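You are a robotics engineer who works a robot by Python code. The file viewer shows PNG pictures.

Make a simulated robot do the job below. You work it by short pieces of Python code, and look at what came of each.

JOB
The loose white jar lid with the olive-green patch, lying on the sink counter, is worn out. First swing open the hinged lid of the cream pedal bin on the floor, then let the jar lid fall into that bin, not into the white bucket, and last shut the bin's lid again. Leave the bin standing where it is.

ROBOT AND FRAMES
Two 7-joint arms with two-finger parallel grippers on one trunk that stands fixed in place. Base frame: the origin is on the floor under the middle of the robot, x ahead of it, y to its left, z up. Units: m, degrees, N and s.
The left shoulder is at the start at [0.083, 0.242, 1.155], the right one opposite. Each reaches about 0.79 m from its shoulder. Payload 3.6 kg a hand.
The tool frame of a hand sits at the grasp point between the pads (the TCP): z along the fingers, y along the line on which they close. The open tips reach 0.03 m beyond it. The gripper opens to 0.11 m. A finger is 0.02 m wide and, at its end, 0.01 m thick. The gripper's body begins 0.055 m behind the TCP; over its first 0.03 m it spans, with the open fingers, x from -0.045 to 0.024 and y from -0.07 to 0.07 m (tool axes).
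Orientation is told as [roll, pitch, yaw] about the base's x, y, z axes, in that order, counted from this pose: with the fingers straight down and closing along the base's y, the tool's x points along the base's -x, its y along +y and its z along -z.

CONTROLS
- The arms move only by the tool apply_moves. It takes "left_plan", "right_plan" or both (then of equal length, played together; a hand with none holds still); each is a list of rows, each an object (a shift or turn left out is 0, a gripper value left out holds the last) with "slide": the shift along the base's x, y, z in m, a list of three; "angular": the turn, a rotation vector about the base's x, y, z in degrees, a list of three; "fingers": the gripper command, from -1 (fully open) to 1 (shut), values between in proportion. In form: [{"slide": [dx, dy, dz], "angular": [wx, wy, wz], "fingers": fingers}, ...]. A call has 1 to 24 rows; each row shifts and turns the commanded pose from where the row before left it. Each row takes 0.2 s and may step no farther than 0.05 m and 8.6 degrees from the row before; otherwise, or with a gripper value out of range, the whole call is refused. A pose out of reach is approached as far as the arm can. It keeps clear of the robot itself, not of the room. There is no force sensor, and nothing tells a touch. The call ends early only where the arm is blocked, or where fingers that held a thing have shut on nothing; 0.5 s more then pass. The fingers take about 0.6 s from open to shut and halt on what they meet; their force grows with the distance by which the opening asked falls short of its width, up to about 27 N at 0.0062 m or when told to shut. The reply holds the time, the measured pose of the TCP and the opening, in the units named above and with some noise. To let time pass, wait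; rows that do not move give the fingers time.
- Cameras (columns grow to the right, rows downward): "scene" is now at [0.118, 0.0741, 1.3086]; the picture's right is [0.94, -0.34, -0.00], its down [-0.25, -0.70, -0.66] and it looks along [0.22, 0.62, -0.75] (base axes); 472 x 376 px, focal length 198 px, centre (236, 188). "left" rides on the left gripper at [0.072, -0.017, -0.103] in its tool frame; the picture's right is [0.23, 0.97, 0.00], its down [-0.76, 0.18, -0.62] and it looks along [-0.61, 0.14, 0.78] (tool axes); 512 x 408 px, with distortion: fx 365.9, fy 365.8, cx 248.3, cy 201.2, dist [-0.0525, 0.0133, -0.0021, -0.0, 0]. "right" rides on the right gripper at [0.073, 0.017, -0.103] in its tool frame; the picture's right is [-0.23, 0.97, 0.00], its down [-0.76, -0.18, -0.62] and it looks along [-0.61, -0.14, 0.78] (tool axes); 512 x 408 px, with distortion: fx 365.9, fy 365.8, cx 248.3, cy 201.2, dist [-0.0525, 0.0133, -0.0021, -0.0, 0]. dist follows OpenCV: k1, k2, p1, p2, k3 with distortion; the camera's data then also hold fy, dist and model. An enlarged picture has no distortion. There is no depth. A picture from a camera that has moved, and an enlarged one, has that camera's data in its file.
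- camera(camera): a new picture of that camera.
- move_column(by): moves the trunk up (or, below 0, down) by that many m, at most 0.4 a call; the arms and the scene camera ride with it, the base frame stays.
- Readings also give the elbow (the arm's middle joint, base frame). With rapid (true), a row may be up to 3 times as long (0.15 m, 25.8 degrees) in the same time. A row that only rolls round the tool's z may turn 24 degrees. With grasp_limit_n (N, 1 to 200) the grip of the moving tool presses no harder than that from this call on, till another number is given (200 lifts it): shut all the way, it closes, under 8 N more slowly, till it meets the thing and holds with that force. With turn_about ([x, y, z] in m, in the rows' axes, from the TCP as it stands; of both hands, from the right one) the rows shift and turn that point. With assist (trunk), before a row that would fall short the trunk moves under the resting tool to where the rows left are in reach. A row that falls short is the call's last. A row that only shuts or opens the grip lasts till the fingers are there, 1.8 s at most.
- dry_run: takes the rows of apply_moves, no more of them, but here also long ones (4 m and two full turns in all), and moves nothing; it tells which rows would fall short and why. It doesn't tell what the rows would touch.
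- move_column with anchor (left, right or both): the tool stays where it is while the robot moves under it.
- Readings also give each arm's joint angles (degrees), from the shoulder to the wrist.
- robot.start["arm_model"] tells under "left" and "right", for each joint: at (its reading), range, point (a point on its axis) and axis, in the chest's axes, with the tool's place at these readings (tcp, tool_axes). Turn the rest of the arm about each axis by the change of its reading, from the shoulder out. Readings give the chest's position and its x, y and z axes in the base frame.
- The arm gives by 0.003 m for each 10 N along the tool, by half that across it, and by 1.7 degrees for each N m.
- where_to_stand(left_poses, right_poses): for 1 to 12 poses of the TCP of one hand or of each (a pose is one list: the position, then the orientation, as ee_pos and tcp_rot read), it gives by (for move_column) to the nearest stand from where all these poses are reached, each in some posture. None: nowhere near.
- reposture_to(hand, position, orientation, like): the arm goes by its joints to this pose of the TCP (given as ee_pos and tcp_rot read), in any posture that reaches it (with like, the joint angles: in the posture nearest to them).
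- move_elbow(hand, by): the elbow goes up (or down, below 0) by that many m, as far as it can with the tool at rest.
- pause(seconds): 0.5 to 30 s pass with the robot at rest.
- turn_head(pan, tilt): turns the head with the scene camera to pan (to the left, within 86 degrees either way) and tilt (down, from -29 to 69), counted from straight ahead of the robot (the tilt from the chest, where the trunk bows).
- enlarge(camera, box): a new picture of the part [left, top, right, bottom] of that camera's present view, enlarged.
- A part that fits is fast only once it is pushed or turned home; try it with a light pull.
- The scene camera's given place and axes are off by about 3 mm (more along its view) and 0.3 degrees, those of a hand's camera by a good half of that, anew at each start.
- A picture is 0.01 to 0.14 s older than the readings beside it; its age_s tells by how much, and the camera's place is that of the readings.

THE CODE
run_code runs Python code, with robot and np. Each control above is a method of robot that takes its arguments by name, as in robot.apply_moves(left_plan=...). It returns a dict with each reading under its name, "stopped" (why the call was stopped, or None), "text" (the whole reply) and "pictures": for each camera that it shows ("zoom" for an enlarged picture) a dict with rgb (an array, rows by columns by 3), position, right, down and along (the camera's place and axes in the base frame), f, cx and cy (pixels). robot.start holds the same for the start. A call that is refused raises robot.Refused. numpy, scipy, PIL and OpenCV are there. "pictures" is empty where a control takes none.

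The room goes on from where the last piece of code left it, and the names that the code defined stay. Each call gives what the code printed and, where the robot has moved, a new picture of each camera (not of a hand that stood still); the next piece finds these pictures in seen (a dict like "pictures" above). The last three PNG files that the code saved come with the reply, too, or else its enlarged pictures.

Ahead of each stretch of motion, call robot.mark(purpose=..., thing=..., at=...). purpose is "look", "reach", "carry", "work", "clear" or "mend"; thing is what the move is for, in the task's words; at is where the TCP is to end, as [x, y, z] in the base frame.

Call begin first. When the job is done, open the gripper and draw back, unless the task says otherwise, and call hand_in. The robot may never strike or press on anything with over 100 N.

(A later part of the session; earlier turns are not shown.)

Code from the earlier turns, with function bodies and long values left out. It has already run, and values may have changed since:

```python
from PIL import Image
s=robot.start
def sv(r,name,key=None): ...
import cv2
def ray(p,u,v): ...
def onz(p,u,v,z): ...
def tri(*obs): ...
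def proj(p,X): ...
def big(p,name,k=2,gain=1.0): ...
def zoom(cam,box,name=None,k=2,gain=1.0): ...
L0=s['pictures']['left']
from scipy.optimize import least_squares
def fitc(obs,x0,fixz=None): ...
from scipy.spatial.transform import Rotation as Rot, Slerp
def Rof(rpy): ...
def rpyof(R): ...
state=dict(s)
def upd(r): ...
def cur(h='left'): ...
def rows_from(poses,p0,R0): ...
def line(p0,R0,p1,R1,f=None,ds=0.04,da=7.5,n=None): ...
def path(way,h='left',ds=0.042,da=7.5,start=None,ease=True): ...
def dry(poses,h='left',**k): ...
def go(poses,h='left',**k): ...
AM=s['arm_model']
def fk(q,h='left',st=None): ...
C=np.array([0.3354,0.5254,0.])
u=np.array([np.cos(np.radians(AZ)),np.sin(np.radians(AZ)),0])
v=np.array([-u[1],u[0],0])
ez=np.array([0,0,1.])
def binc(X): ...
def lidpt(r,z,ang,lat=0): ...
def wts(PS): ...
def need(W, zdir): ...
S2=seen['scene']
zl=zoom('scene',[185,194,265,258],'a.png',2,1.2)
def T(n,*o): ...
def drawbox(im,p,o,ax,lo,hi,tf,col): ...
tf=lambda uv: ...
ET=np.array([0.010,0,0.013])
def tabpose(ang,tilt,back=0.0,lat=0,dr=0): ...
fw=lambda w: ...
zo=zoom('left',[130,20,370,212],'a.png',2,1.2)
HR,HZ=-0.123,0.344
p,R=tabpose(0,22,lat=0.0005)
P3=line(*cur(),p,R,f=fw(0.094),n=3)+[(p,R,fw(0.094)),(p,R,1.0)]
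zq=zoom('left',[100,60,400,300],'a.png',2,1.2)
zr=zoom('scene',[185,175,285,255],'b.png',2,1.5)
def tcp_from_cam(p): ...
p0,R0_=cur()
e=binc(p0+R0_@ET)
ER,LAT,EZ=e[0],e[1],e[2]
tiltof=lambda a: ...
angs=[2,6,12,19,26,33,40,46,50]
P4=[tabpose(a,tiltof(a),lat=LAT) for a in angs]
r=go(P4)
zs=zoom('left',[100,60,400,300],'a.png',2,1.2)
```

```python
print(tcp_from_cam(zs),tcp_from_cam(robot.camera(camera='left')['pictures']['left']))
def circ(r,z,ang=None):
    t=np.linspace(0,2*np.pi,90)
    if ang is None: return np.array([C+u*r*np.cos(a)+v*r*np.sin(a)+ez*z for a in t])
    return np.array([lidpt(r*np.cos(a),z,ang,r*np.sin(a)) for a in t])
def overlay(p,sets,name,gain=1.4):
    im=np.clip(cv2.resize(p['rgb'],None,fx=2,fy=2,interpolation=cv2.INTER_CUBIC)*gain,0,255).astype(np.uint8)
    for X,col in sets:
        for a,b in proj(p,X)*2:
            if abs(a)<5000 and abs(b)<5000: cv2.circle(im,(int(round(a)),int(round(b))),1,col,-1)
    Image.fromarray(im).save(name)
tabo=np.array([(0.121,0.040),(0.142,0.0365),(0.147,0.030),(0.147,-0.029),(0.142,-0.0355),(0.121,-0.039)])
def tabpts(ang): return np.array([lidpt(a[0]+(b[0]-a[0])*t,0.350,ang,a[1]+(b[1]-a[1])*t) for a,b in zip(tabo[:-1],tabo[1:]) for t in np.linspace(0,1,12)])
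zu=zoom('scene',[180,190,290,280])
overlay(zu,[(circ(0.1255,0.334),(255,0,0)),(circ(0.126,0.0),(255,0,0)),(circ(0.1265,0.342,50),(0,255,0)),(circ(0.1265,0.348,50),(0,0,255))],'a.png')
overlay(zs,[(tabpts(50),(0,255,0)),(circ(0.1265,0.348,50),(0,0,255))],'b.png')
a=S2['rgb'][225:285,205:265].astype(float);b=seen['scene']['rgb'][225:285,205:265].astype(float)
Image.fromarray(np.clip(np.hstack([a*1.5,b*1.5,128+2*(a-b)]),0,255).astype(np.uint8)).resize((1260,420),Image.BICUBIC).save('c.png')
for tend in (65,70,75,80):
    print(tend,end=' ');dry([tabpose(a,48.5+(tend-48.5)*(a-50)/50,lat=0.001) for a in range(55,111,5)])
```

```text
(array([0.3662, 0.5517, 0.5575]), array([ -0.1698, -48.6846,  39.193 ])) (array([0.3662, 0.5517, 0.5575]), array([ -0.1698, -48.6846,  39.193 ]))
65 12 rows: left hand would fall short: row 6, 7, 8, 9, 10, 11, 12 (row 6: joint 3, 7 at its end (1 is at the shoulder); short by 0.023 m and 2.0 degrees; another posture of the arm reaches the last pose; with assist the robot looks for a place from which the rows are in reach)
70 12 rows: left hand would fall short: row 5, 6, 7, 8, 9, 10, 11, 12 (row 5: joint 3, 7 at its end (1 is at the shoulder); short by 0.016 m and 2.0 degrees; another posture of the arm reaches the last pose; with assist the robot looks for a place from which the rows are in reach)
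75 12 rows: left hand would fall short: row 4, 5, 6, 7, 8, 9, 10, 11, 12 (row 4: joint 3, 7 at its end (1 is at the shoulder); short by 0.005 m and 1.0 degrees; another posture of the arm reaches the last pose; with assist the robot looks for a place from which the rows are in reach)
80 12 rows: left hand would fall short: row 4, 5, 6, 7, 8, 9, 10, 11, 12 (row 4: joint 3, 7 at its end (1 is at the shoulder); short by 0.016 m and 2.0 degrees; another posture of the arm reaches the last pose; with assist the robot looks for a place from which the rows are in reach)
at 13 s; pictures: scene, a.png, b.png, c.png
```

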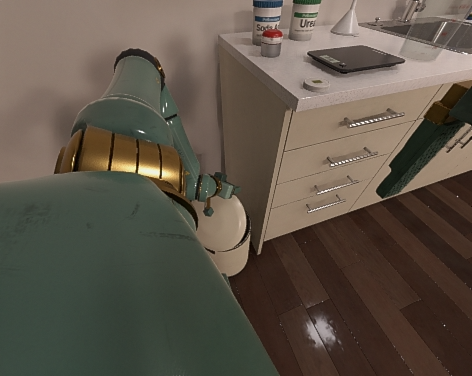

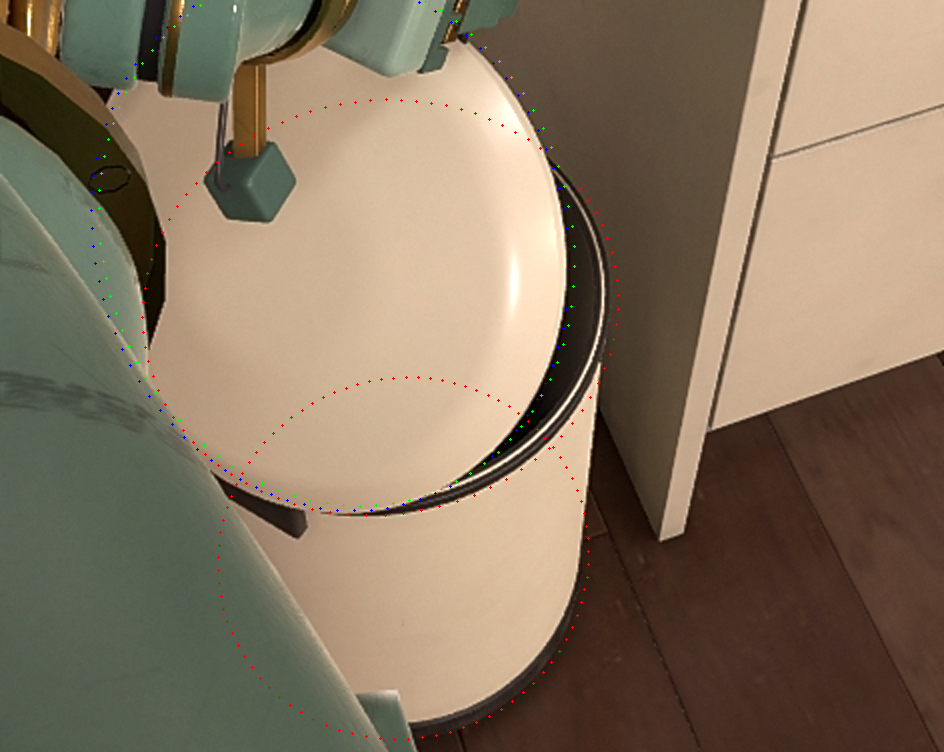

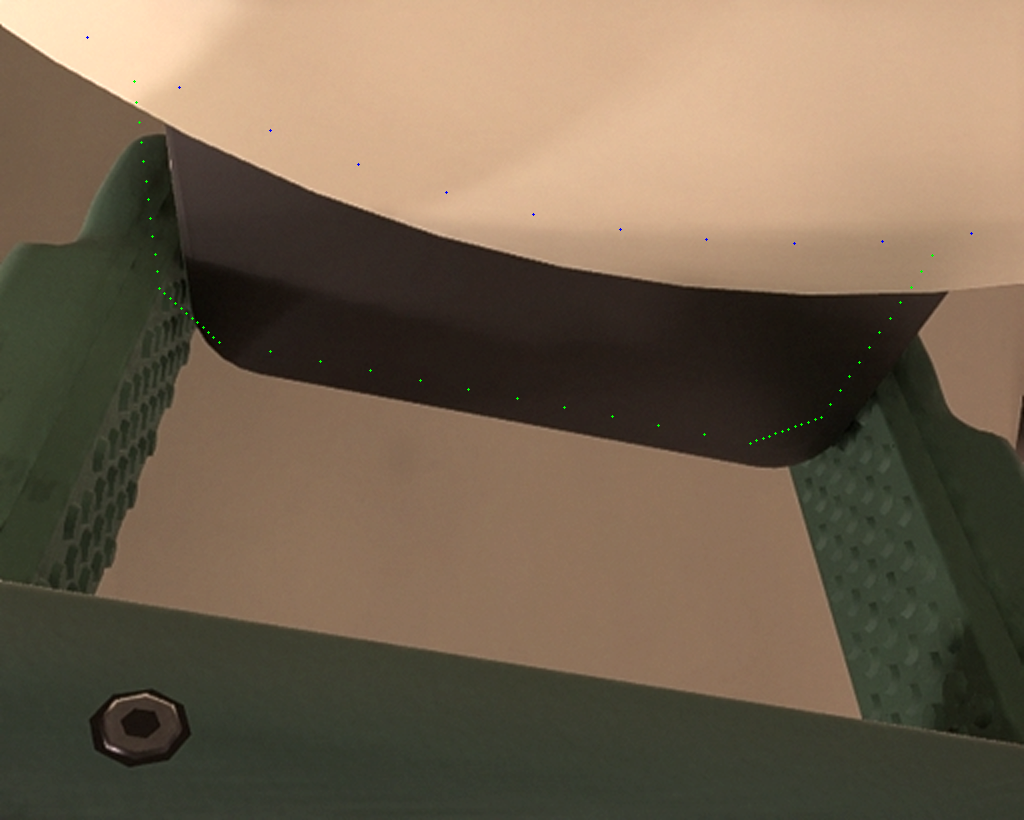

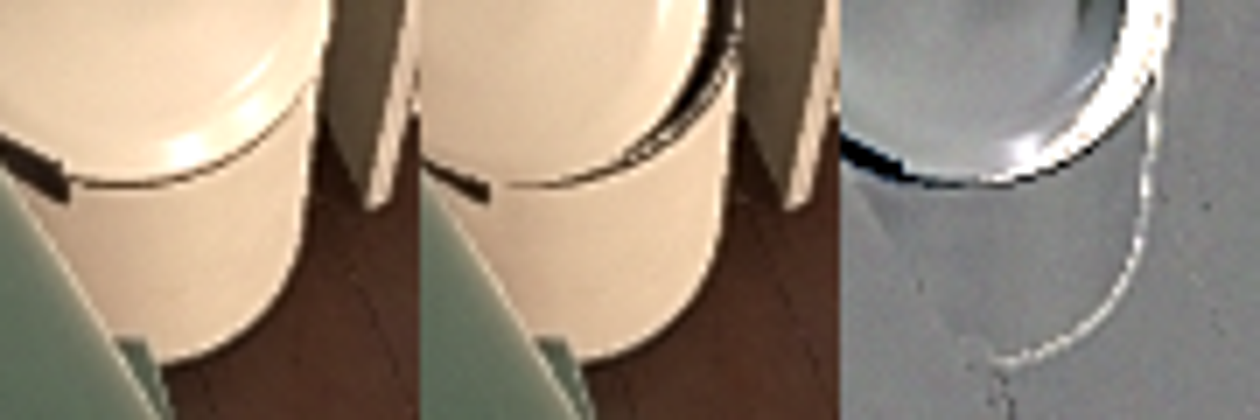

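```python
RNG=np.array(AM['left']['range'])
def swivel(pts):
    S,E,W=pts[1],pts[3],pts[5];a=(W-S)/np.linalg.norm(W-S)
    ref=np.array([0,1.,0]);ref-=a*(a@ref);ref/=np.linalg.norm(ref);b=np.cross(a,ref)
    return np.degrees(np.arctan2((E-S)@b,(E-S)@ref))
def ik(p,R,sw,q0):
    def res(q):
        pp,RR,pts=fk(q)
        return np.r_[(pp-p)*10,Rot.from_matrix(RR@R.T).as_rotvec(),np.radians((swivel(pts)-sw+180)%360-180)]
    r=least_squares(res,q0,x_scale=57);return r.x,np.abs(r.fun).max()
qn=np.array(state['left_joint angles']);sw0=swivel(fk(qn)[2]);print(sw0)
np.set_printoptions(precision=3,suppress=True,linewidth=170)
for sg in (1,-1):
    q=qn.copy()
    for d in range(0,71,10):
        q,e=ik(*tabpose(50,48.5),sw0+sg*d,q)
        print('sw',round(sw0+sg*d),np.round(q),fk(q)[2][3])
        if d%20==0:
            qq=q.copy()
            for a in (55,60,65,70,75,80,85,90,95,100,105,110):
                qq,e=ik(*tabpose(a,tiltof(a)),sw0+sg*d,qq)
                if a%20==0 or a==110: print('      ',a,np.round(qq),fk(qq)[2][3],'OK' if np.all((qq>RNG[:,0])&(qq<RNG[:,1])) else 'lim')
```

```text
5.946510519447698
sw 6 [ -8.  96. -43. 119.  -5. -70. 169.] [0.195 0.553 0.951]
       60 [ -8.  98. -50. 127.  -6. -88. 179.] [0.195 0.553 0.955] lim
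       80 [ -94.   96.   18.  135.    1. -132.  201.] [0.191 0.55  0.906] lim
       100 [-171.  108.   83.  129.   22. -180.  234.] [0.132 0.529 0.834] lim
       110 [-186.  116.   94.  121.   11. -180.  230.] [0.089 0.509 0.809] lim
sw 16 [-34. 104. -23. 119.  -4. -75. 179.] [0.236 0.546 0.958]
sw 26 [-44. 111. -19. 119.  -1. -80. 190.] [0.276 0.534 0.962]
       60 [ -48.  112.  -21.  127.    3. -100.  200.] [0.281 0.533 0.956] lim
       80 [ -83.  113.   -1.  135.   36. -161.  240.] [0.277 0.527 0.883] lim
       100 [-130.  107.   35.  132.   29. -180.  243.] [0.193 0.534 0.842] lim
       110 [-162.  111.   64.  125.   17. -180.  236.] [0.139 0.521 0.813] lim
sw 36 [-50. 119. -19. 119.   2. -84. 200.] [0.315 0.517 0.96 ]
sw 46 [-55. 127. -20. 119.   5. -88. 211.] [0.351 0.495 0.953]
       60 [ -60.  129.  -21.  127.   15. -111.  222.] [0.357 0.491 0.939] lim
       80 [ -81.  130.  -12.  137.   69. -180.  277.] [0.349 0.484 0.87 ] lim
       100 [ -98.  119.   -2.  139.   47. -180.  261.] [0.281 0.513 0.843] lim
       110 [-129.  114.   26.  130.   27. -180.  246.] [0.205 0.521 0.814] lim
sw 56 [-60. 135. -22. 119.   9. -92. 221.] [0.383 0.47  0.942]
sw 66 [-64. 142. -25. 119.  13. -95. 231.] [0.409 0.44  0.926]
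       60 [ -69.  144.  -25.  127.   28. -118.  244.] [0.413 0.432 0.905] lim
       80 [ -84.  148.  -17.  138.   91. -180.  300.] [0.407 0.411 0.838] lim
       100 [-103.  170.   -0.  135.  144. -180.  331.] [0.394 0.293 0.738] lim
       110 [-113.  177.    4.  126.  160. -180.  339.] [0.359 0.252 0.701] lim
sw 76 [-69. 150. -28. 119.  18. -98. 241.] [0.43  0.409 0.907]
sw 6 [ -8.  96. -43. 119.  -5. -70. 169.] [0.195 0.553 0.951]
       60 [ -8.  98. -50. 127.  -6. -88. 179.] [0.195 0.553 0.955] lim
       80 [ -94.   96.   18.  135.    1. -132.  201.] [0.191 0.55  0.906] lim
       100 [-171.  108.   83.  129.   22. -180.  234.] [0.132 0.529 0.834] lim
       110 [-186.  116.   94.  121.   11. -180.  230.] [0.089 0.509 0.809] lim
sw -4 [  81.   95. -126.  119.   -6.  -66.  158.] [0.154 0.553 0.938]
sw -14 [ 116.  102. -155.  119.   -7.  -62.  146.] [0.116 0.548 0.922]
       60 [ 103.  103. -151.  127.  -12.  -75.  157.] [0.108 0.548 0.935] lim
       80 [ 119.  103. -185.  135.  -20. -109.  176.] [0.099 0.544 0.915] lim
       100 [ 152.  114. -234.  128.  -22. -141.  192.] [0.062 0.516 0.846] lim
       110 [ 157.  122. -243.  119.  -17. -157.  204.] [0.038 0.49  0.811] lim
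sw -24 [ 127.  110. -161.  119.   -6.  -58.  134.] [0.08  0.537 0.901]
sw -34 [ 134.  118. -161.  119.   -4.  -54.  122.] [0.049 0.521 0.878]
       60 [ 124.  119. -160.  127.  -15.  -63.  135.] [0.033 0.518 0.9  ] lim
       80 [ 118.  121. -176.  135.  -34.  -88.  156.] [0.014 0.51  0.911] lim
       100 [ 130.  127. -205.  128.  -49. -111.  170.] [-0.016  0.481  0.87 ] lim
       110 [ 137.  133. -216.  119.  -52. -122.  178.] [-0.032  0.456  0.842] lim
sw -44 [ 139.  126. -160.  119.   -0.  -51.  109.] [0.022 0.5   0.852]
sw -54 [ 144.  133. -158.  119.    4.  -49.   96.] [0.002 0.475 0.825]
       60 [ 134.  135. -158.  127.  -12.  -52.  110.] [-0.023  0.469  0.853] lim
       80 [ 122.  138. -169.  135.  -44.  -67.  139.] [-0.055  0.453  0.893] lim
       100 [ 123.  144. -190.  128.  -67.  -87.  159.] [-0.079  0.42   0.884] lim
       110 [ 127.  148. -198.  119.  -74.  -97.  168.] [-0.089  0.397  0.864] lim
sw -64 [ 148.  141. -156.  119.    9.  -48.   82.] [-0.012  0.446  0.797]
at 13 s; pictures: none, as the robot has not moved
```

```python
def trunk(h):
    t=-h/0.2;a=np.radians(10.1+14.7*t)
    return {'chest position':[0.0627+0.0883*t,0,1.158+h],'chest axes':[[np.cos(a),0,-np.sin(a)],[0,1,0],[np.sin(a),0,np.cos(a)]]}
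_m=AM['left'];_A=np.array(_m['axis']);_A/=np.linalg.norm(_A,axis=1)[:,None];_P=np.array(_m['point'])
_K=[np.array([[0,-a[2],a[1]],[a[2],0,-a[0]],[-a[1],a[0],0]]) for a in _A]
def fk(q,st=None):
    st=st or state;R=np.eye(3);t=np.zeros(3);pts=[]
    for i in range(7):
        th=np.radians(q[i]-_m['at'][i]);Ri=np.eye(3)+np.sin(th)*_K[i]+(1-np.cos(th))*_K[i]@_K[i]
        pts.append(R@_P[i]+t);t=R@(_P[i]-Ri@_P[i])+t;R=R@Ri
    Cc=np.array(st['chest axes']).T;c=np.array(st['chest position'])
    return Cc@(R@np.array(_m['tcp'])+t)+c,Cc@R@np.array(_m['tool_axes']).T,np.array(pts)@Cc.T+c
def ik(p,R,sw,q0,st=None):
    def res(q):
        pp,RR,pts=fk(q,st)
        return np.r_[(pp-p)*10,Rot.from_matrix(RR@R.T).as_rotvec(),np.radians((swivel(pts)-sw+180)%360-180)]
    r=least_squares(res,q0,x_scale=57,max_nfev=40);return r.x,np.abs(r.fun).max()
marg=lambda q:np.minimum(q-RNG[:,0],RNG[:,1]-q).min()
for h in (-0.2,-0.15,-0.1,-0.05):
    st=trunk(h);print('trunk',h)
    for a,t in ((50,48.5),(70,50),(70,59),(85,55),(85,67),(100,55),(100,65),(100,75),(110,70)):
        best=None
        for sw in (10,-10,-30,-50,-70):
            q,e=ik(*tabpose(a,t),sw,np.array([-20,70,-30,115,-20,-70,140.]),st)
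            if e<1e-3 and (best is None or marg(q)>best[0]): best=(marg(q),sw,q)
        if best: print('   ',a,t,'margin',round(best[0]),'sw',best[1],np.round(best[2]),fk(best[2],st)[2][3])
        else: print('   ',a,t,None)
```

```text
trunk -0.2
    50 48.5 margin 25 sw -70 [-29.  34.  26. 119.  12. -48.  74.] [-0.017  0.428  0.781]
    70 50 margin 9 sw -70 [-47.  31.  28. 135.  -1. -49.  89.] [-0.072  0.413  0.845]
    70 59 margin 11 sw -70 [-47.  30.  22. 133. -26. -47. 106.] [-0.075  0.408  0.844]
    85 55 margin 3 sw -70 [-60.  28.  19. 141. -32. -49. 113.] [-0.099  0.396  0.896]
    85 67 margin 10 sw -70 [-56.  27.  11. 134. -58. -55. 133.] [-0.1    0.387  0.879]
    100 55 margin 0 sw -30 [-66.  61.  -9. 141. -36. -97. 161.] [0.013 0.512 0.924]
    100 65 margin 5 sw -30 [ -56.   59.  -21.  134.  -41. -107.  167.] [0.004 0.502 0.894]
    100 75 margin 10 sw -50 [-56.  39. -13. 127. -64. -92. 161.] [-0.068  0.435  0.881]
    110 70 margin 9 sw -50 [-57.  37. -17. 126. -66. -91. 161.] [-0.08   0.422  0.888]
trunk -0.15
    50 48.5 margin 36 sw -30 [-28.  65.  -4. 108.  -8. -54. 128.] [0.065 0.524 0.893]
    70 50 margin 18 sw -50 [-46.  47.  13. 126. -13. -56. 115.] [-0.032  0.476  0.895]
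    70 59 margin 22 sw -50 [-44.  47.   6. 122. -30. -60. 129.] [-0.033  0.47   0.885]
    85 55 margin 13 sw -70 [-51.  28.  13. 131. -33. -49. 110.] [-0.104  0.392  0.889]
    85 67 margin 18 sw -70 [-48.  26.   6. 124. -59. -53. 131.] [-0.103  0.382  0.876]
    100 55 margin 12 sw -30 [-52.  59. -20. 132. -33. -93. 157.] [-0.005  0.504  0.925]
    100 65 margin 13 sw -50 [-53.  40. -12. 125. -55. -80. 150.] [-0.078  0.437  0.906]
    100 75 margin 15 sw -70 [-51.  21.  -4. 118. -80. -67. 153.] [-0.12   0.354  0.882]
    110 70 margin 12 sw -50 [-49.  35. -21. 118. -64. -88. 160.] [-0.089  0.414  0.889]
trunk -0.1
    50 48.5 margin 49 sw -70 [-17.  34.   9.  95.  -4. -38.  79.] [0.004 0.418 0.824]
    70 50 margin 30 sw -30 [-34.  63. -12. 114. -15. -65. 138.] [0.028 0.516 0.937]
    70 59 margin 33 sw -70 [-33.  29.   8. 111. -36. -43. 109.] [-0.065  0.398  0.859]
    85 55 margin 22 sw -70 [-44.  27.   7. 120. -36. -47. 110.] [-0.102  0.387  0.893]
    85 67 margin 26 sw -50 [-40.  41. -11. 113. -50. -72. 146.] [-0.059  0.443  0.899]
    100 55 margin 18 sw -50 [-48.  40. -11. 122. -43. -69. 139.] [-0.083  0.439  0.927]
    100 65 margin 22 sw -50 [-44.  38. -17. 115. -55. -77. 150.] [-0.082  0.427  0.909]
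    100 75 margin 18 sw -70 [-44.  20.  -7. 107. -81. -66. 154.] [-0.118  0.347  0.886]
    110 70 margin 18 sw -70 [-47.  18.  -9. 107. -82. -65. 154.] [-0.131  0.335  0.899]
trunk -0.05
    50 48.5 margin 57 sw -50 [ -9.  45. -15.  80. -19. -38. 111.] [0.044 0.455 0.882]
    70 50 margin 39 sw -50 [-27.  45.  -8. 102. -21. -51. 118.] [-0.021  0.458  0.914]
    70 59 margin 39 sw -70 [-27.  28.   2.  98. -44. -40. 115.] [-0.053  0.39   0.876]
    85 55 margin 31 sw -50 [-35.  42. -12. 108. -36. -60. 132.] [-0.057  0.444  0.927]
    85 67 margin 31 sw -70 [-35.  24.  -3. 100. -67. -51. 137.] [-0.09   0.368  0.892]
    100 55 margin 26 sw -50 [-40.  38. -17. 110. -44. -67. 139.] [-0.083  0.427  0.934]
    100 65 margin 25 sw -70 [-41.  21.  -7. 103. -72. -55. 142.] [-0.118  0.349  0.911]
    100 75 margin 14 sw -70 [-37.  19.  -9.  94. -83. -65. 158.] [-0.108  0.339  0.894]
    110 70 margin 15 sw -70 [-41.  17. -11.  95. -83. -65. 157.] [-0.123  0.327  0.905]
at 13 s; pictures: none, as the robot has not moved
```

```python
robot.mark(purpose='work',thing='hinged lid of the cream pedal bin',at=list(state['left_ee_pos']))
r=upd(robot.move_column(by=0.1,anchor='left'));print(r['text'])
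zs=zoom('left',[100,60,400,300]);overlay(zs,[(tabpts(50),(0,255,0)),(circ(0.1265,0.348,50),(0,0,255))],'b.png')
zu=zoom('scene',[180,180,305,280])
overlay(zu,[(circ(0.1255,0.334),(255,0,0)),(circ(0.126,0.0),(255,0,0)),(circ(0.1265,0.345,50),(0,255,0))],'a.png')
for tend in (65,70,75,80):
    print(tend,end=' ');dry([tabpose(a,48.5+(tend-48.5)*(a-50)/50,lat=0.001) for a in range(55,111,5)])
```

```text
time: 15.2
left_ee_pos: [0.3649, 0.5511, 0.5569]
left_tcp_rot: [0.6, -48.6, 38.2]
left_grip_width: 0.0723
left_joint angles: [1.1, 69.9, -45.0, 94.9, -10.6, -55.8, 143.8]
left_elbow: [0.1082, 0.5264, 0.9264]
right_ee_pos: [0.4036, 0.0792, 1.0891]
right_tcp_rot: [-0.1, 0.2, 0.0]
right_grip_width: 0.1099
right_joint angles: [145.7, -1.3, -90.4, 84.3, -87.7, 113.0, -130.8]
right_elbow: [0.3622, -0.2076, 1.2488]
trunk travel left (down, up): [-0.171, 0.592]
chest position: [0.1042, 0.0003, 1.0582]
chest axes: [[0.9581, -0.0001, -0.2864], [0.0001, 1.0, 0.0], [0.2864, 0.0, 0.9581]]
head pan, tilt: [70.3, 48.5]
65 12 rows: every row is in reach
70 12 rows: every row is in reach
75 12 rows: every row is in reach
80 12 rows: every row is in reach
at 15 s; pictures: scene, right, b.png, a.png
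```

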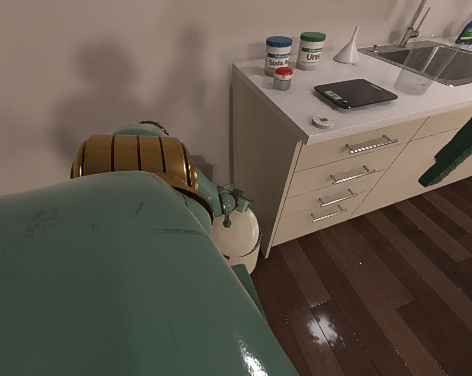

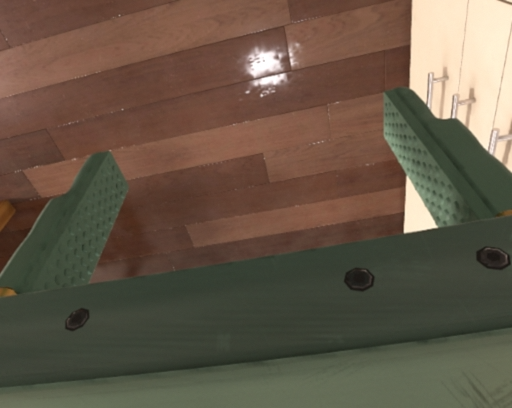

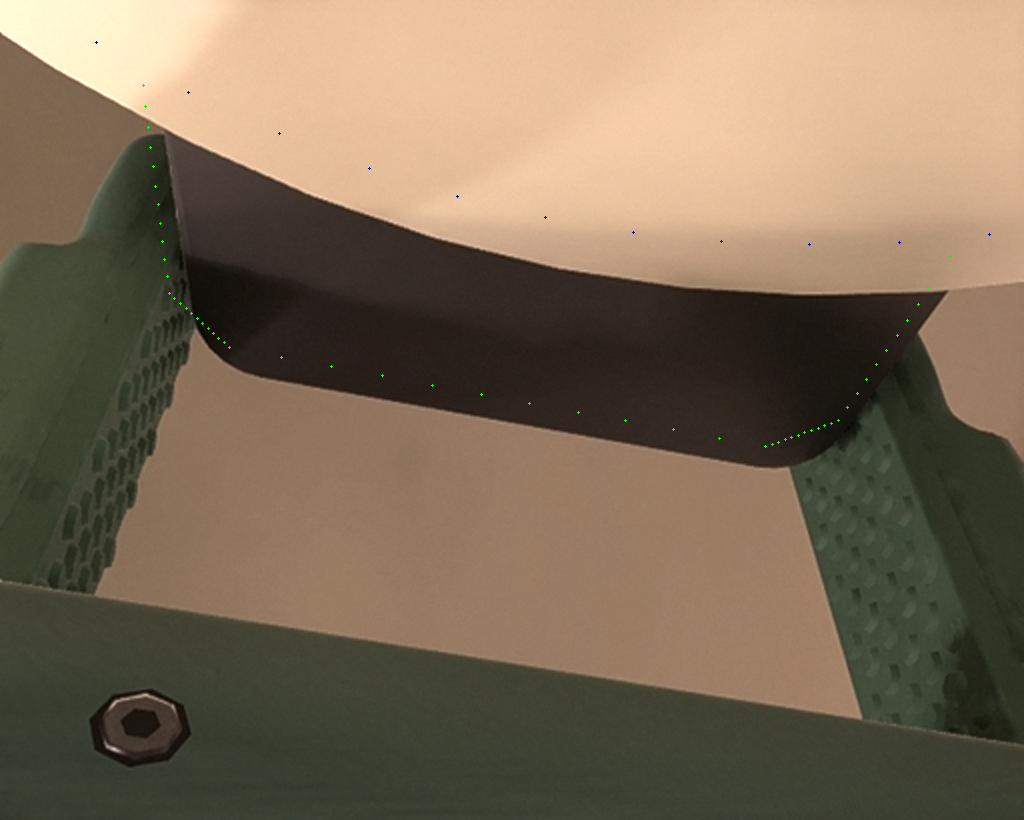

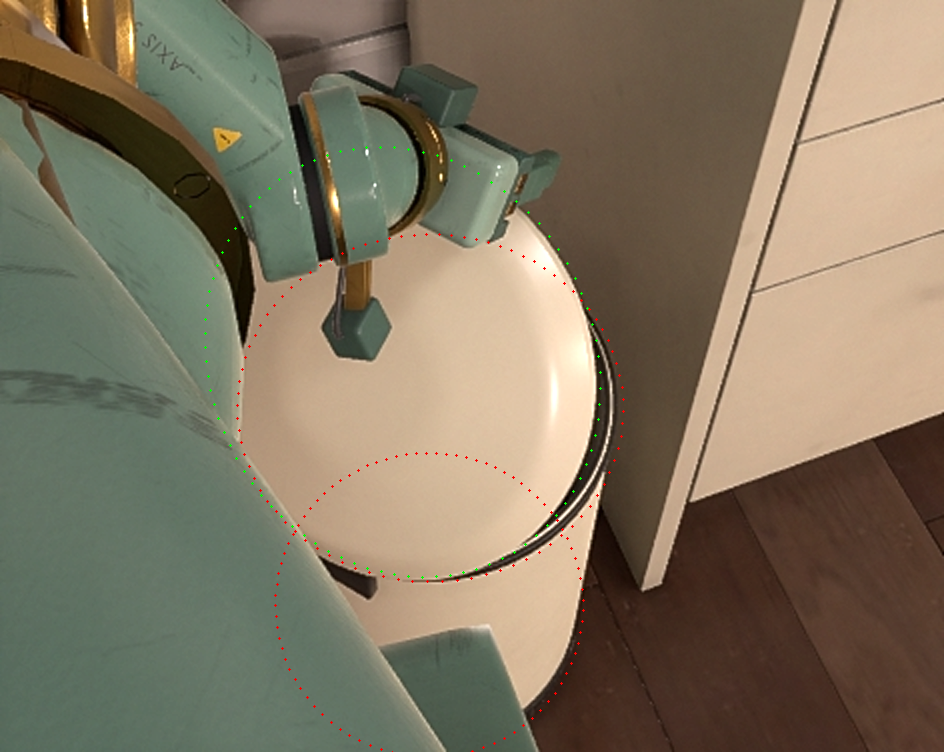

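```python
S3=seen['scene'];zu0=zu
p0,R0_=cur();e=binc(p0+R0_@ET);print(e,np.hypot(e[0]-HR,e[2]-HZ),np.hypot(ER-HR,EZ-HZ),np.degrees(np.arctan2(e[2]-HZ,e[0]-HR)))
LAT=0.0015
P5=[tabpose(a,tiltof(a),lat=LAT,dr=0.001) for a in (53,59,66,73,80,86,90,93)]
robot.mark(purpose='work',thing='hinged lid of the cream pedal bin',at=P5[-1][0].tolist())
r=go(P5);print(P5[-1][0])
zs=zoom('left',[100,60,400,300]);overlay(zs,[(tabpts(93),(0,255,0)),(circ(0.1265,0.348,93),(0,0,255))],'b.png')
zu=zoom('scene',[180,180,305,280])
overlay(zu,[(circ(0.1255,0.334),(255,0,0)),(circ(0.126,0.0),(255,0,0)),(circ(0.1265,0.345,93),(0,255,0))],'a.png')
```

```text
[0.042 0.002 0.541] 0.256972730405413 0.2556832430969448 49.98258130400387
time: 17.2
left_ee_pos: [0.2196, 0.4302, 0.6175]
left_tcp_rot: [-2.0, -71.3, 40.5]
left_grip_width: 0.0723
left_joint angles: [-35.3, 49.5, -29.5, 112.0, -44.4, -94.6, 162.5]
left_elbow: [-0.0273, 0.4681, 0.8989]
right_ee_pos: [0.4026, 0.0779, 1.091]
right_tcp_rot: [-0.1, 0.1, 0.0]
right_grip_width: 0.1099
right_joint angles: [145.9, -1.3, -90.4, 84.3, -87.7, 113.1, -130.9]
right_elbow: [0.3646, -0.2032, 1.2461]
left joints allow a turn about the tool's z of: [360.0, -20.0]
trunk travel left (down, up): [-0.171, 0.592]
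chest position: [0.1033, -0.0014, 1.0579]
chest axes: [[0.9583, 0.0, -0.2858], [0.0002, 1.0, 0.0007], [0.2858, -0.0007, 0.9583]]
head pan, tilt: [70.3, 48.5]
[0.22  0.434 0.614]
at 17 s; pictures: scene, left, b.png, a.png
```

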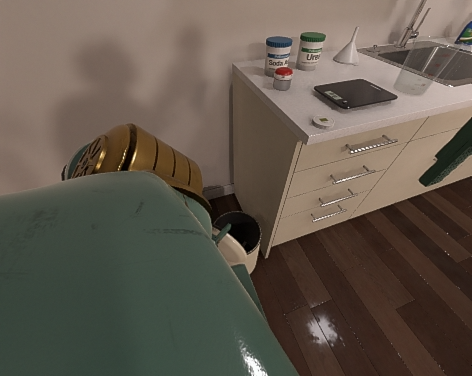

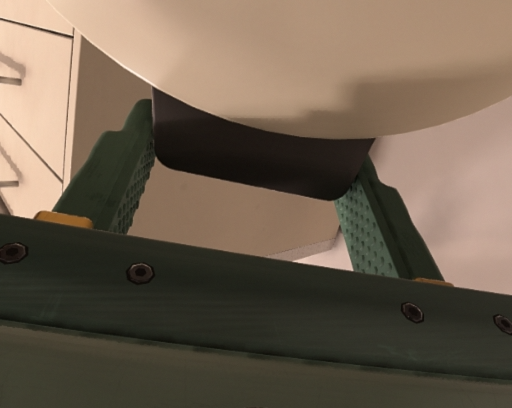

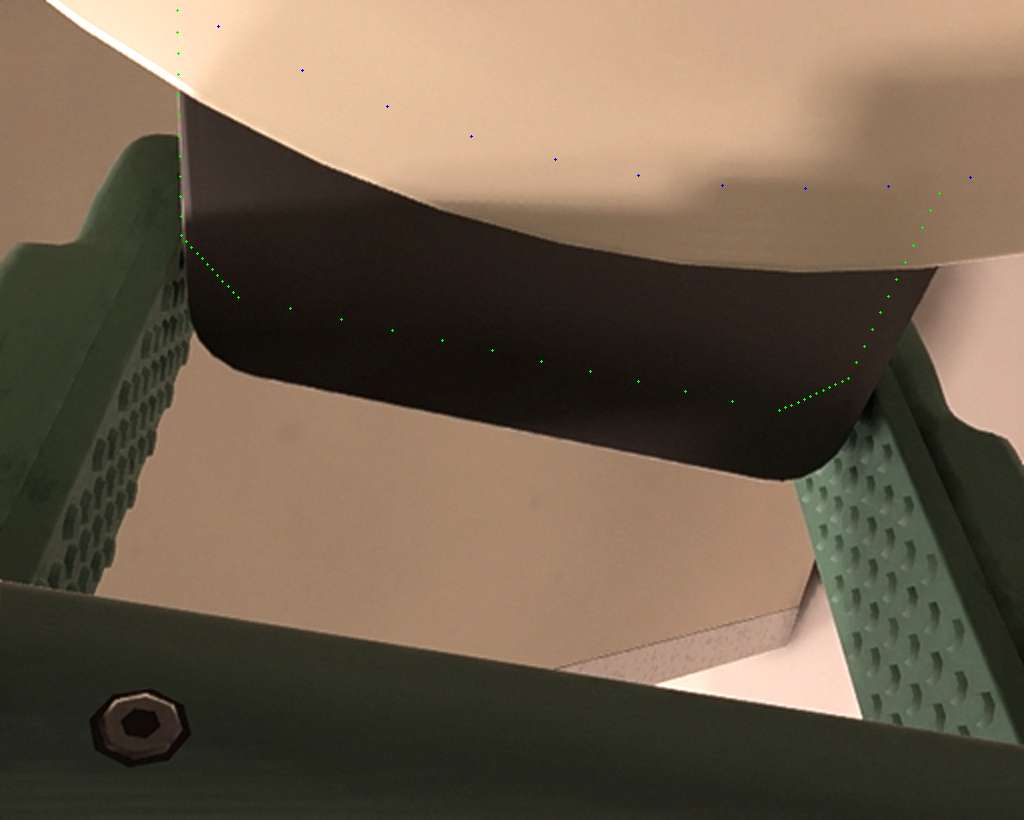

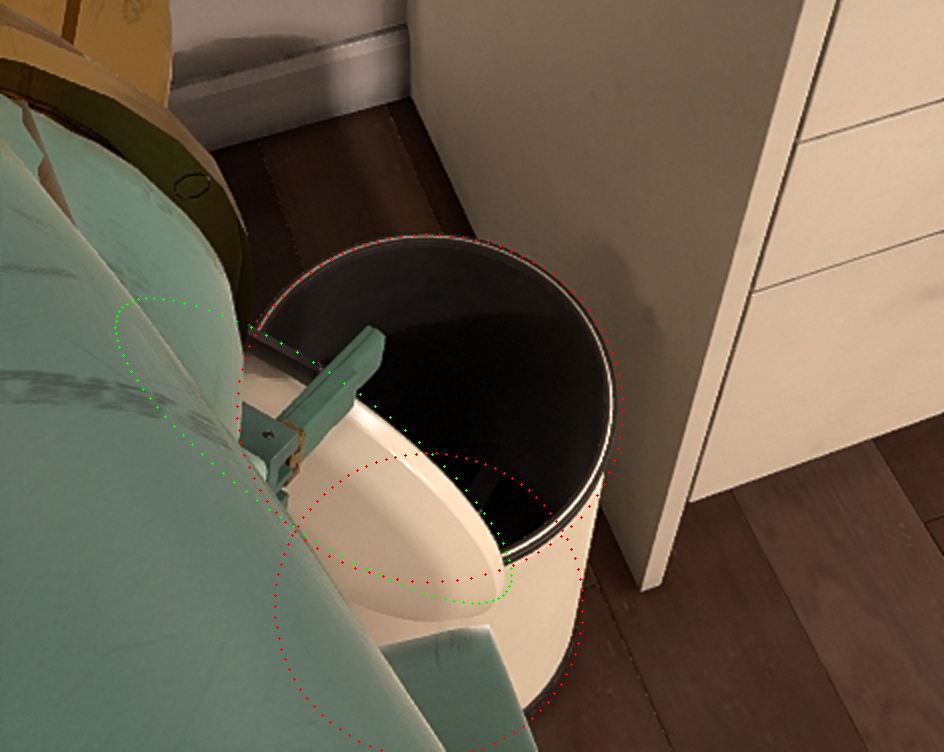

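```python
z93=zs;zu93=zu
def fit_lid(ph,tabedge,sides,rim,ps=None,rims=None,x0=None):
    # x: radial,z of the tab's outer top edge; lateral; lid angle; yaw
    def frame(x):
        a=np.radians(x[3]);yw=np.radians(x[4]);uu=u*np.cos(yw)+v*np.sin(yw);vv=np.cross(ez,uu)
        er=uu*np.cos(a)+ez*np.sin(a);en=-uu*np.sin(a)+ez*np.cos(a)
        return C+u*x[0]+ez*x[1]+v*x[2],er,vv,en
    def loc(p,a,b,x,dz=0):
        O,er,vv,en=frame(x);o,d=ray(p,a/2,b/2);X=o+d*((O+en*dz-o)@en)/(d@en)-O
        return X@er+0.147,X@vv
    def res(x):
        r=[loc(ph,a,b,x)[0]-0.147 for a,b in tabedge]
        for a,b in sides:
            rr,l=loc(ph,a,b,x);r.append(3*(abs(l)-(0.036+(0.141-rr)*0.18)))
        r+=[np.hypot(*loc(ph,a,b,x,-0.002))-0.1265 for a,b in rim]
        r.append(x[4]*0.0005)
        if ps is not None:
            O,er,vv,en=frame(x);t=np.linspace(0,2*np.pi,1500)
            uv=proj(ps,O-0.147*er-0.009*en+0.1265*(np.outer(np.cos(t),er)+np.outer(np.sin(t),vv)))*2
            r+=[0.3*0.0004*np.linalg.norm(uv-np.array(q),axis=1).min() for q in rims]
        else: r.append((x[3]-x0[3])*0.0003)
        return r
    f=least_squares(res,x0,x_scale=[.01,.01,.01,3,3]);return f.x,np.abs(f.fun).max()
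np.set_printoptions(precision=4)
f93=fit_lid(z93,[(262,376),(520,431),(765,479)],[(180,93),(189,310),(938,268),(838,445)],[(50,2),(180,93),(320,165),(440,211),(560,243),(680,263),(800,271),(938,268),(1020,256)],x0=[-0.14,0.62,0,92,0]);print(f93)
print(fit_lid(z93,[(262,376),(520,431),(765,479)],[(180,93),(189,310),(938,268),(838,445)],[(50,2),(180,93),(320,165),(440,211),(560,243),(680,263),(800,271),(938,268),(1020,256)],zu93,[(360,400),(400,430),(450,480),(485,527),(504,567)],x0=[-0.14,0.62,0,92,0]))
for ang in (90,91,92,93):
    a=np.radians(ang);Rm=np.array([[np.cos(a),-np.sin(a)],[np.sin(a),np.cos(a)]])
    print(ang,np.linalg.solve(np.eye(2)-Rm,f93[0][:2]-Rm@np.array([0.147,0.350])))
rim3=[(zu93,a/2,b/2) for a,b in [(260,326),(300,281),(360,246),(430,236),(500,249),(560,286),(600,340),(613,400),(604,460),(570,515),(510,555)]]
for z in (0.334,0.338):print(fitc(rim3,[0.33,0.52,0.12,z],z))
a=zu0['rgb'].astype(float);b=zu93['rgb'].astype(float)
Image.fromarray(np.clip(128+2*(a-b),0,255).astype(np.uint8)).resize((944,752),Image.BICUBIC).save('c.png')
```

```text
(array([-0.142 ,  0.6218,  0.0022, 88.8155,  0.6091]), np.float64(0.0009553642461259428))
(array([-0.1422,  0.6217,  0.0024, 87.2843, -0.906 ]), np.float64(0.001515548334136409))
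90 [-0.1334  0.3414]
91 [-0.1311  0.3439]
92 [-0.1287  0.3464]
93 [-0.1265  0.3488]
(array([0.3339, 0.528 , 0.1223, 0.334 ]), np.float64(0.0007530667720134915))
(array([0.3332, 0.5259, 0.1217, 0.338 ]), np.float64(0.0007496075699408855))
at 17 s; pictures: c.png
```

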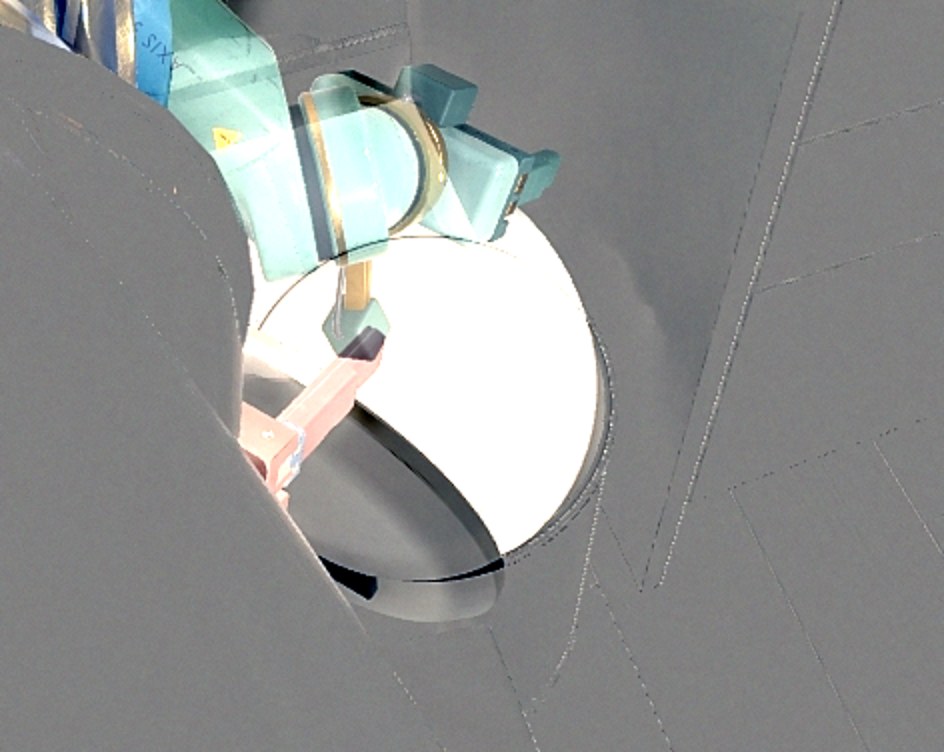

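```python
HR,HZ=-0.133,0.341
def swing(p,R,dang,dtilt,off=np.zeros(3)):
    H=C+u*HR+ez*HZ;E=p+R@ET
    E2=H+Rot.from_rotvec(-v*np.radians(dang)).apply(E-H);R2=Rot.from_rotvec(-v*np.radians(dtilt)).as_matrix()@R
    return E2-R2@ET+off,R2
p0,R0_=cur()
P6=[swing(p0,R0_,d,d*0.4,np.array([0,-0.001,0.003])) for d in (2.5,5,7)]
dry(P6)
robot.mark(purpose='work',thing='hinged lid of the cream pedal bin',at=P6[-1][0].tolist())
r=go(P6);print(P6[-1][0])
zs=zoom('left',[100,60,400,300]);overlay(zs,[(tabpts(97),(0,255,0)),(circ(0.1265,0.348,97),(0,0,255))],'b.png')
zu=zoom('scene',[180,180,305,280])
overlay(zu,[(circ(0.1255,0.334),(255,0,0)),(circ(0.126,0.0),(255,0,0)),(circ(0.1265,0.345,97),(0,255,0))],'a.png')
```

```text
3 rows: every row is in reach
time: 18.2
left_ee_pos: [0.1944, 0.4116, 0.6159]
left_tcp_rot: [-2.4, -74.4, 41.1]
left_grip_width: 0.0723
left_joint angles: [-36.5, 44.4, -31.3, 109.3, -50.4, -98.3, 165.5]
left_elbow: [-0.0511, 0.4487, 0.894]
right_ee_pos: [0.4045, 0.0797, 1.09]
right_tcp_rot: [-0.1, 0.1, 0.0]
right_grip_width: 0.1099
right_joint angles: [145.9, -1.3, -90.4, 84.3, -87.7, 113.1, -130.9]
right_elbow: [0.3627, -0.206, 1.2482]
left joints allow a turn about the tool's z of: [360.0, -10.0]
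trunk travel left (down, up): [-0.171, 0.592]
chest position: [0.1028, -0.0001, 1.0577]
chest axes: [[0.9581, -0.0001, -0.2863], [0.0, 1.0, 0.0], [0.2863, 0.0, 0.9581]]
head pan, tilt: [70.3, 48.5]
[0.1942 0.4087 0.6171]
at 18 s; pictures: scene, left, b.png, a.png
```

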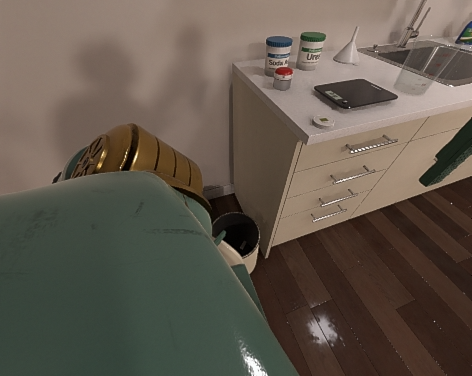

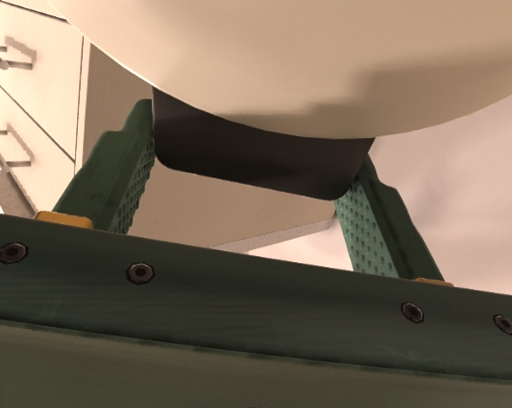

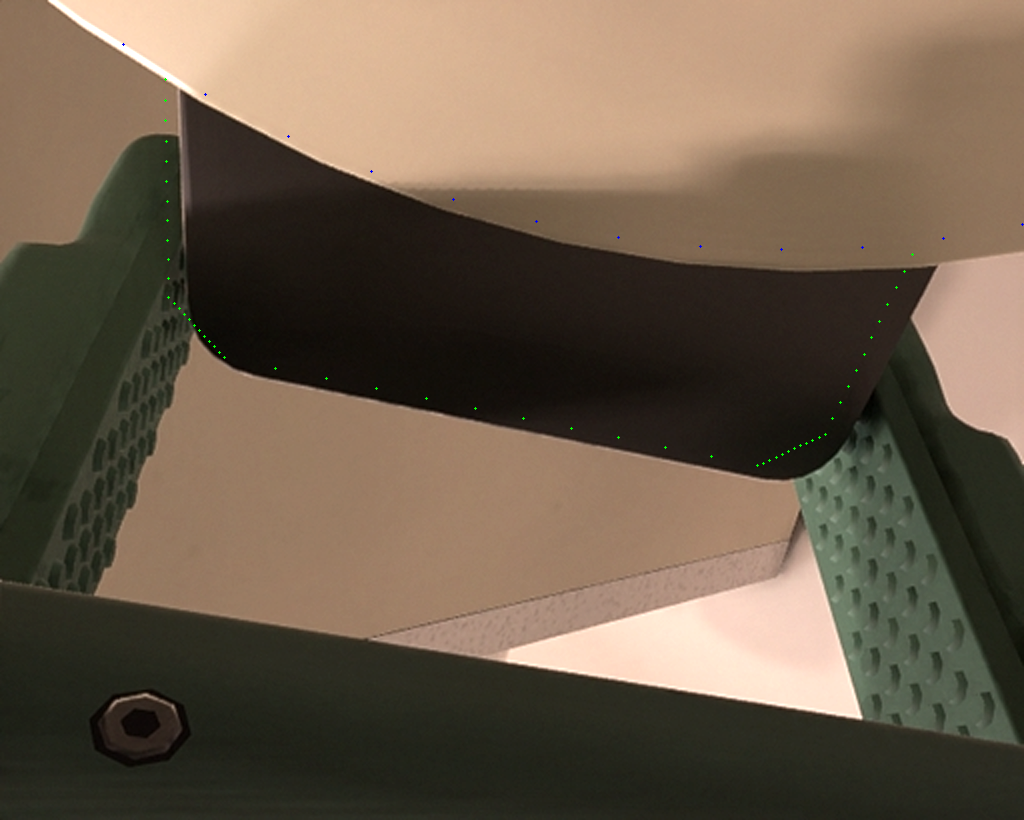

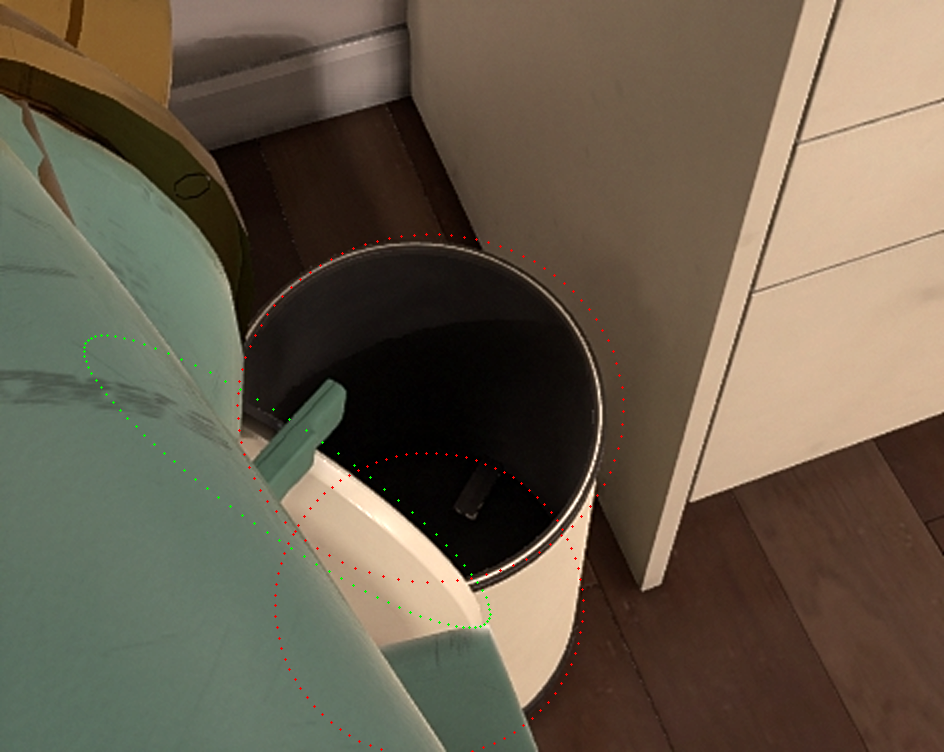

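```python
z97=zs;zu97=zu
rim4=[(zu97,a/2,b/2) for a,b in [(250,332),(285,289),(345,254),(415,243),(485,255),(545,293),(585,347),(600,410),(592,470),(555,531),(480,579)]]
def lean(rim):
    def res(x):
        P=C+u*(-0.125)+np.array([-0.002,0.001,0]);Rl=Rot.from_rotvec(-v*np.radians(x[0]))
        c=P+Rl.apply(u*0.125+ez*0.337)+v*x[1];n=Rl.apply(ez);out=[]
        for p,a,b in rim:
            o,d=ray(p,a,b);X=o+d*((c-o)@n)/(d@n);out.append(np.linalg.norm(X-c)-x[2])
        return out
    f=least_squares(res,[0,0,0.122]);return f.x,np.abs(f.fun).max()
print(lean(rim3),lean(rim4))
print(fit_lid(z97,[(262,376),(520,430),(765,478)],[(179,90),(189,310),(937,267),(838,445)],[(50,2),(179,90),(320,163),(440,209),(560,242),(680,262),(800,270),(937,267),(1020,254)],x0=[-0.17,0.62,0,93,0]))
```

```text
(array([0.0029, 0.0001, 0.1219]), np.float64(0.0007426974538993075)) (array([2.7115, 0.002 , 0.1213]), np.float64(0.00105317927761929))
(array([-0.1752,  0.6196,  0.0025, 91.5354,  0.2964]), np.float64(0.0004393808198287885))
at 18 s; pictures: none, as the robot has not moved
```

```python
p0,R0_=cur()
P7=[(p0+(u*0.0295+ez*0.002)*t,Rot.from_rotvec(v*np.radians(2.7*t)).as_matrix()@R0_) for t in (0.3,0.6,0.85,1.0)]
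robot.mark(purpose='mend',thing='cream pedal bin',at=P7[-1][0].tolist())
r=go(P7);print(P7[-1][0])
zs=zoom('left',[100,60,400,300]);overlay(zs,[(tabpts(90),(0,255,0)),(circ(0.1265,0.348,90),(0,0,255))],'b.png')
zu=zoom('scene',[180,180,305,280])
overlay(zu,[(circ(0.1255,0.334),(255,0,0)),(circ(0.126,0.0),(255,0,0)),(circ(0.1265,0.345,90),(0,255,0))],'a.png')
zv=zoom('scene',[306,109,340,136],'c.png',2,1.3)
```

```text
time: 19.5
left_ee_pos: [0.2154, 0.4288, 0.6168]
left_tcp_rot: [-1.8, -71.4, 40.4]
left_grip_width: 0.0723
left_joint angles: [-36.0, 48.5, -28.9, 112.0, -45.6, -94.1, 162.0]
left_elbow: [-0.0333, 0.4653, 0.8978]
right_ee_pos: [0.4042, 0.0796, 1.09]
right_tcp_rot: [-0.1, 0.1, 0.0]
right_grip_width: 0.1099
right_joint angles: [145.9, -1.3, -90.4, 84.3, -87.7, 113.1, -130.9]
right_elbow: [0.3618, -0.2079, 1.247]
left joints allow a turn about the tool's z of: [360.0, -20.0]
trunk travel left (down, up): [-0.171, 0.592]
chest position: [0.1025, -0.0003, 1.0577]
chest axes: [[0.9582, 0.0001, -0.2861], [-0.0001, 1.0, 0.0001], [0.2861, -0.0001, 0.9582]]
head pan, tilt: [70.3, 48.5]
[0.2173 0.4302 0.6179]
at 19 s; pictures: scene, left, b.png, a.png, c.png
```

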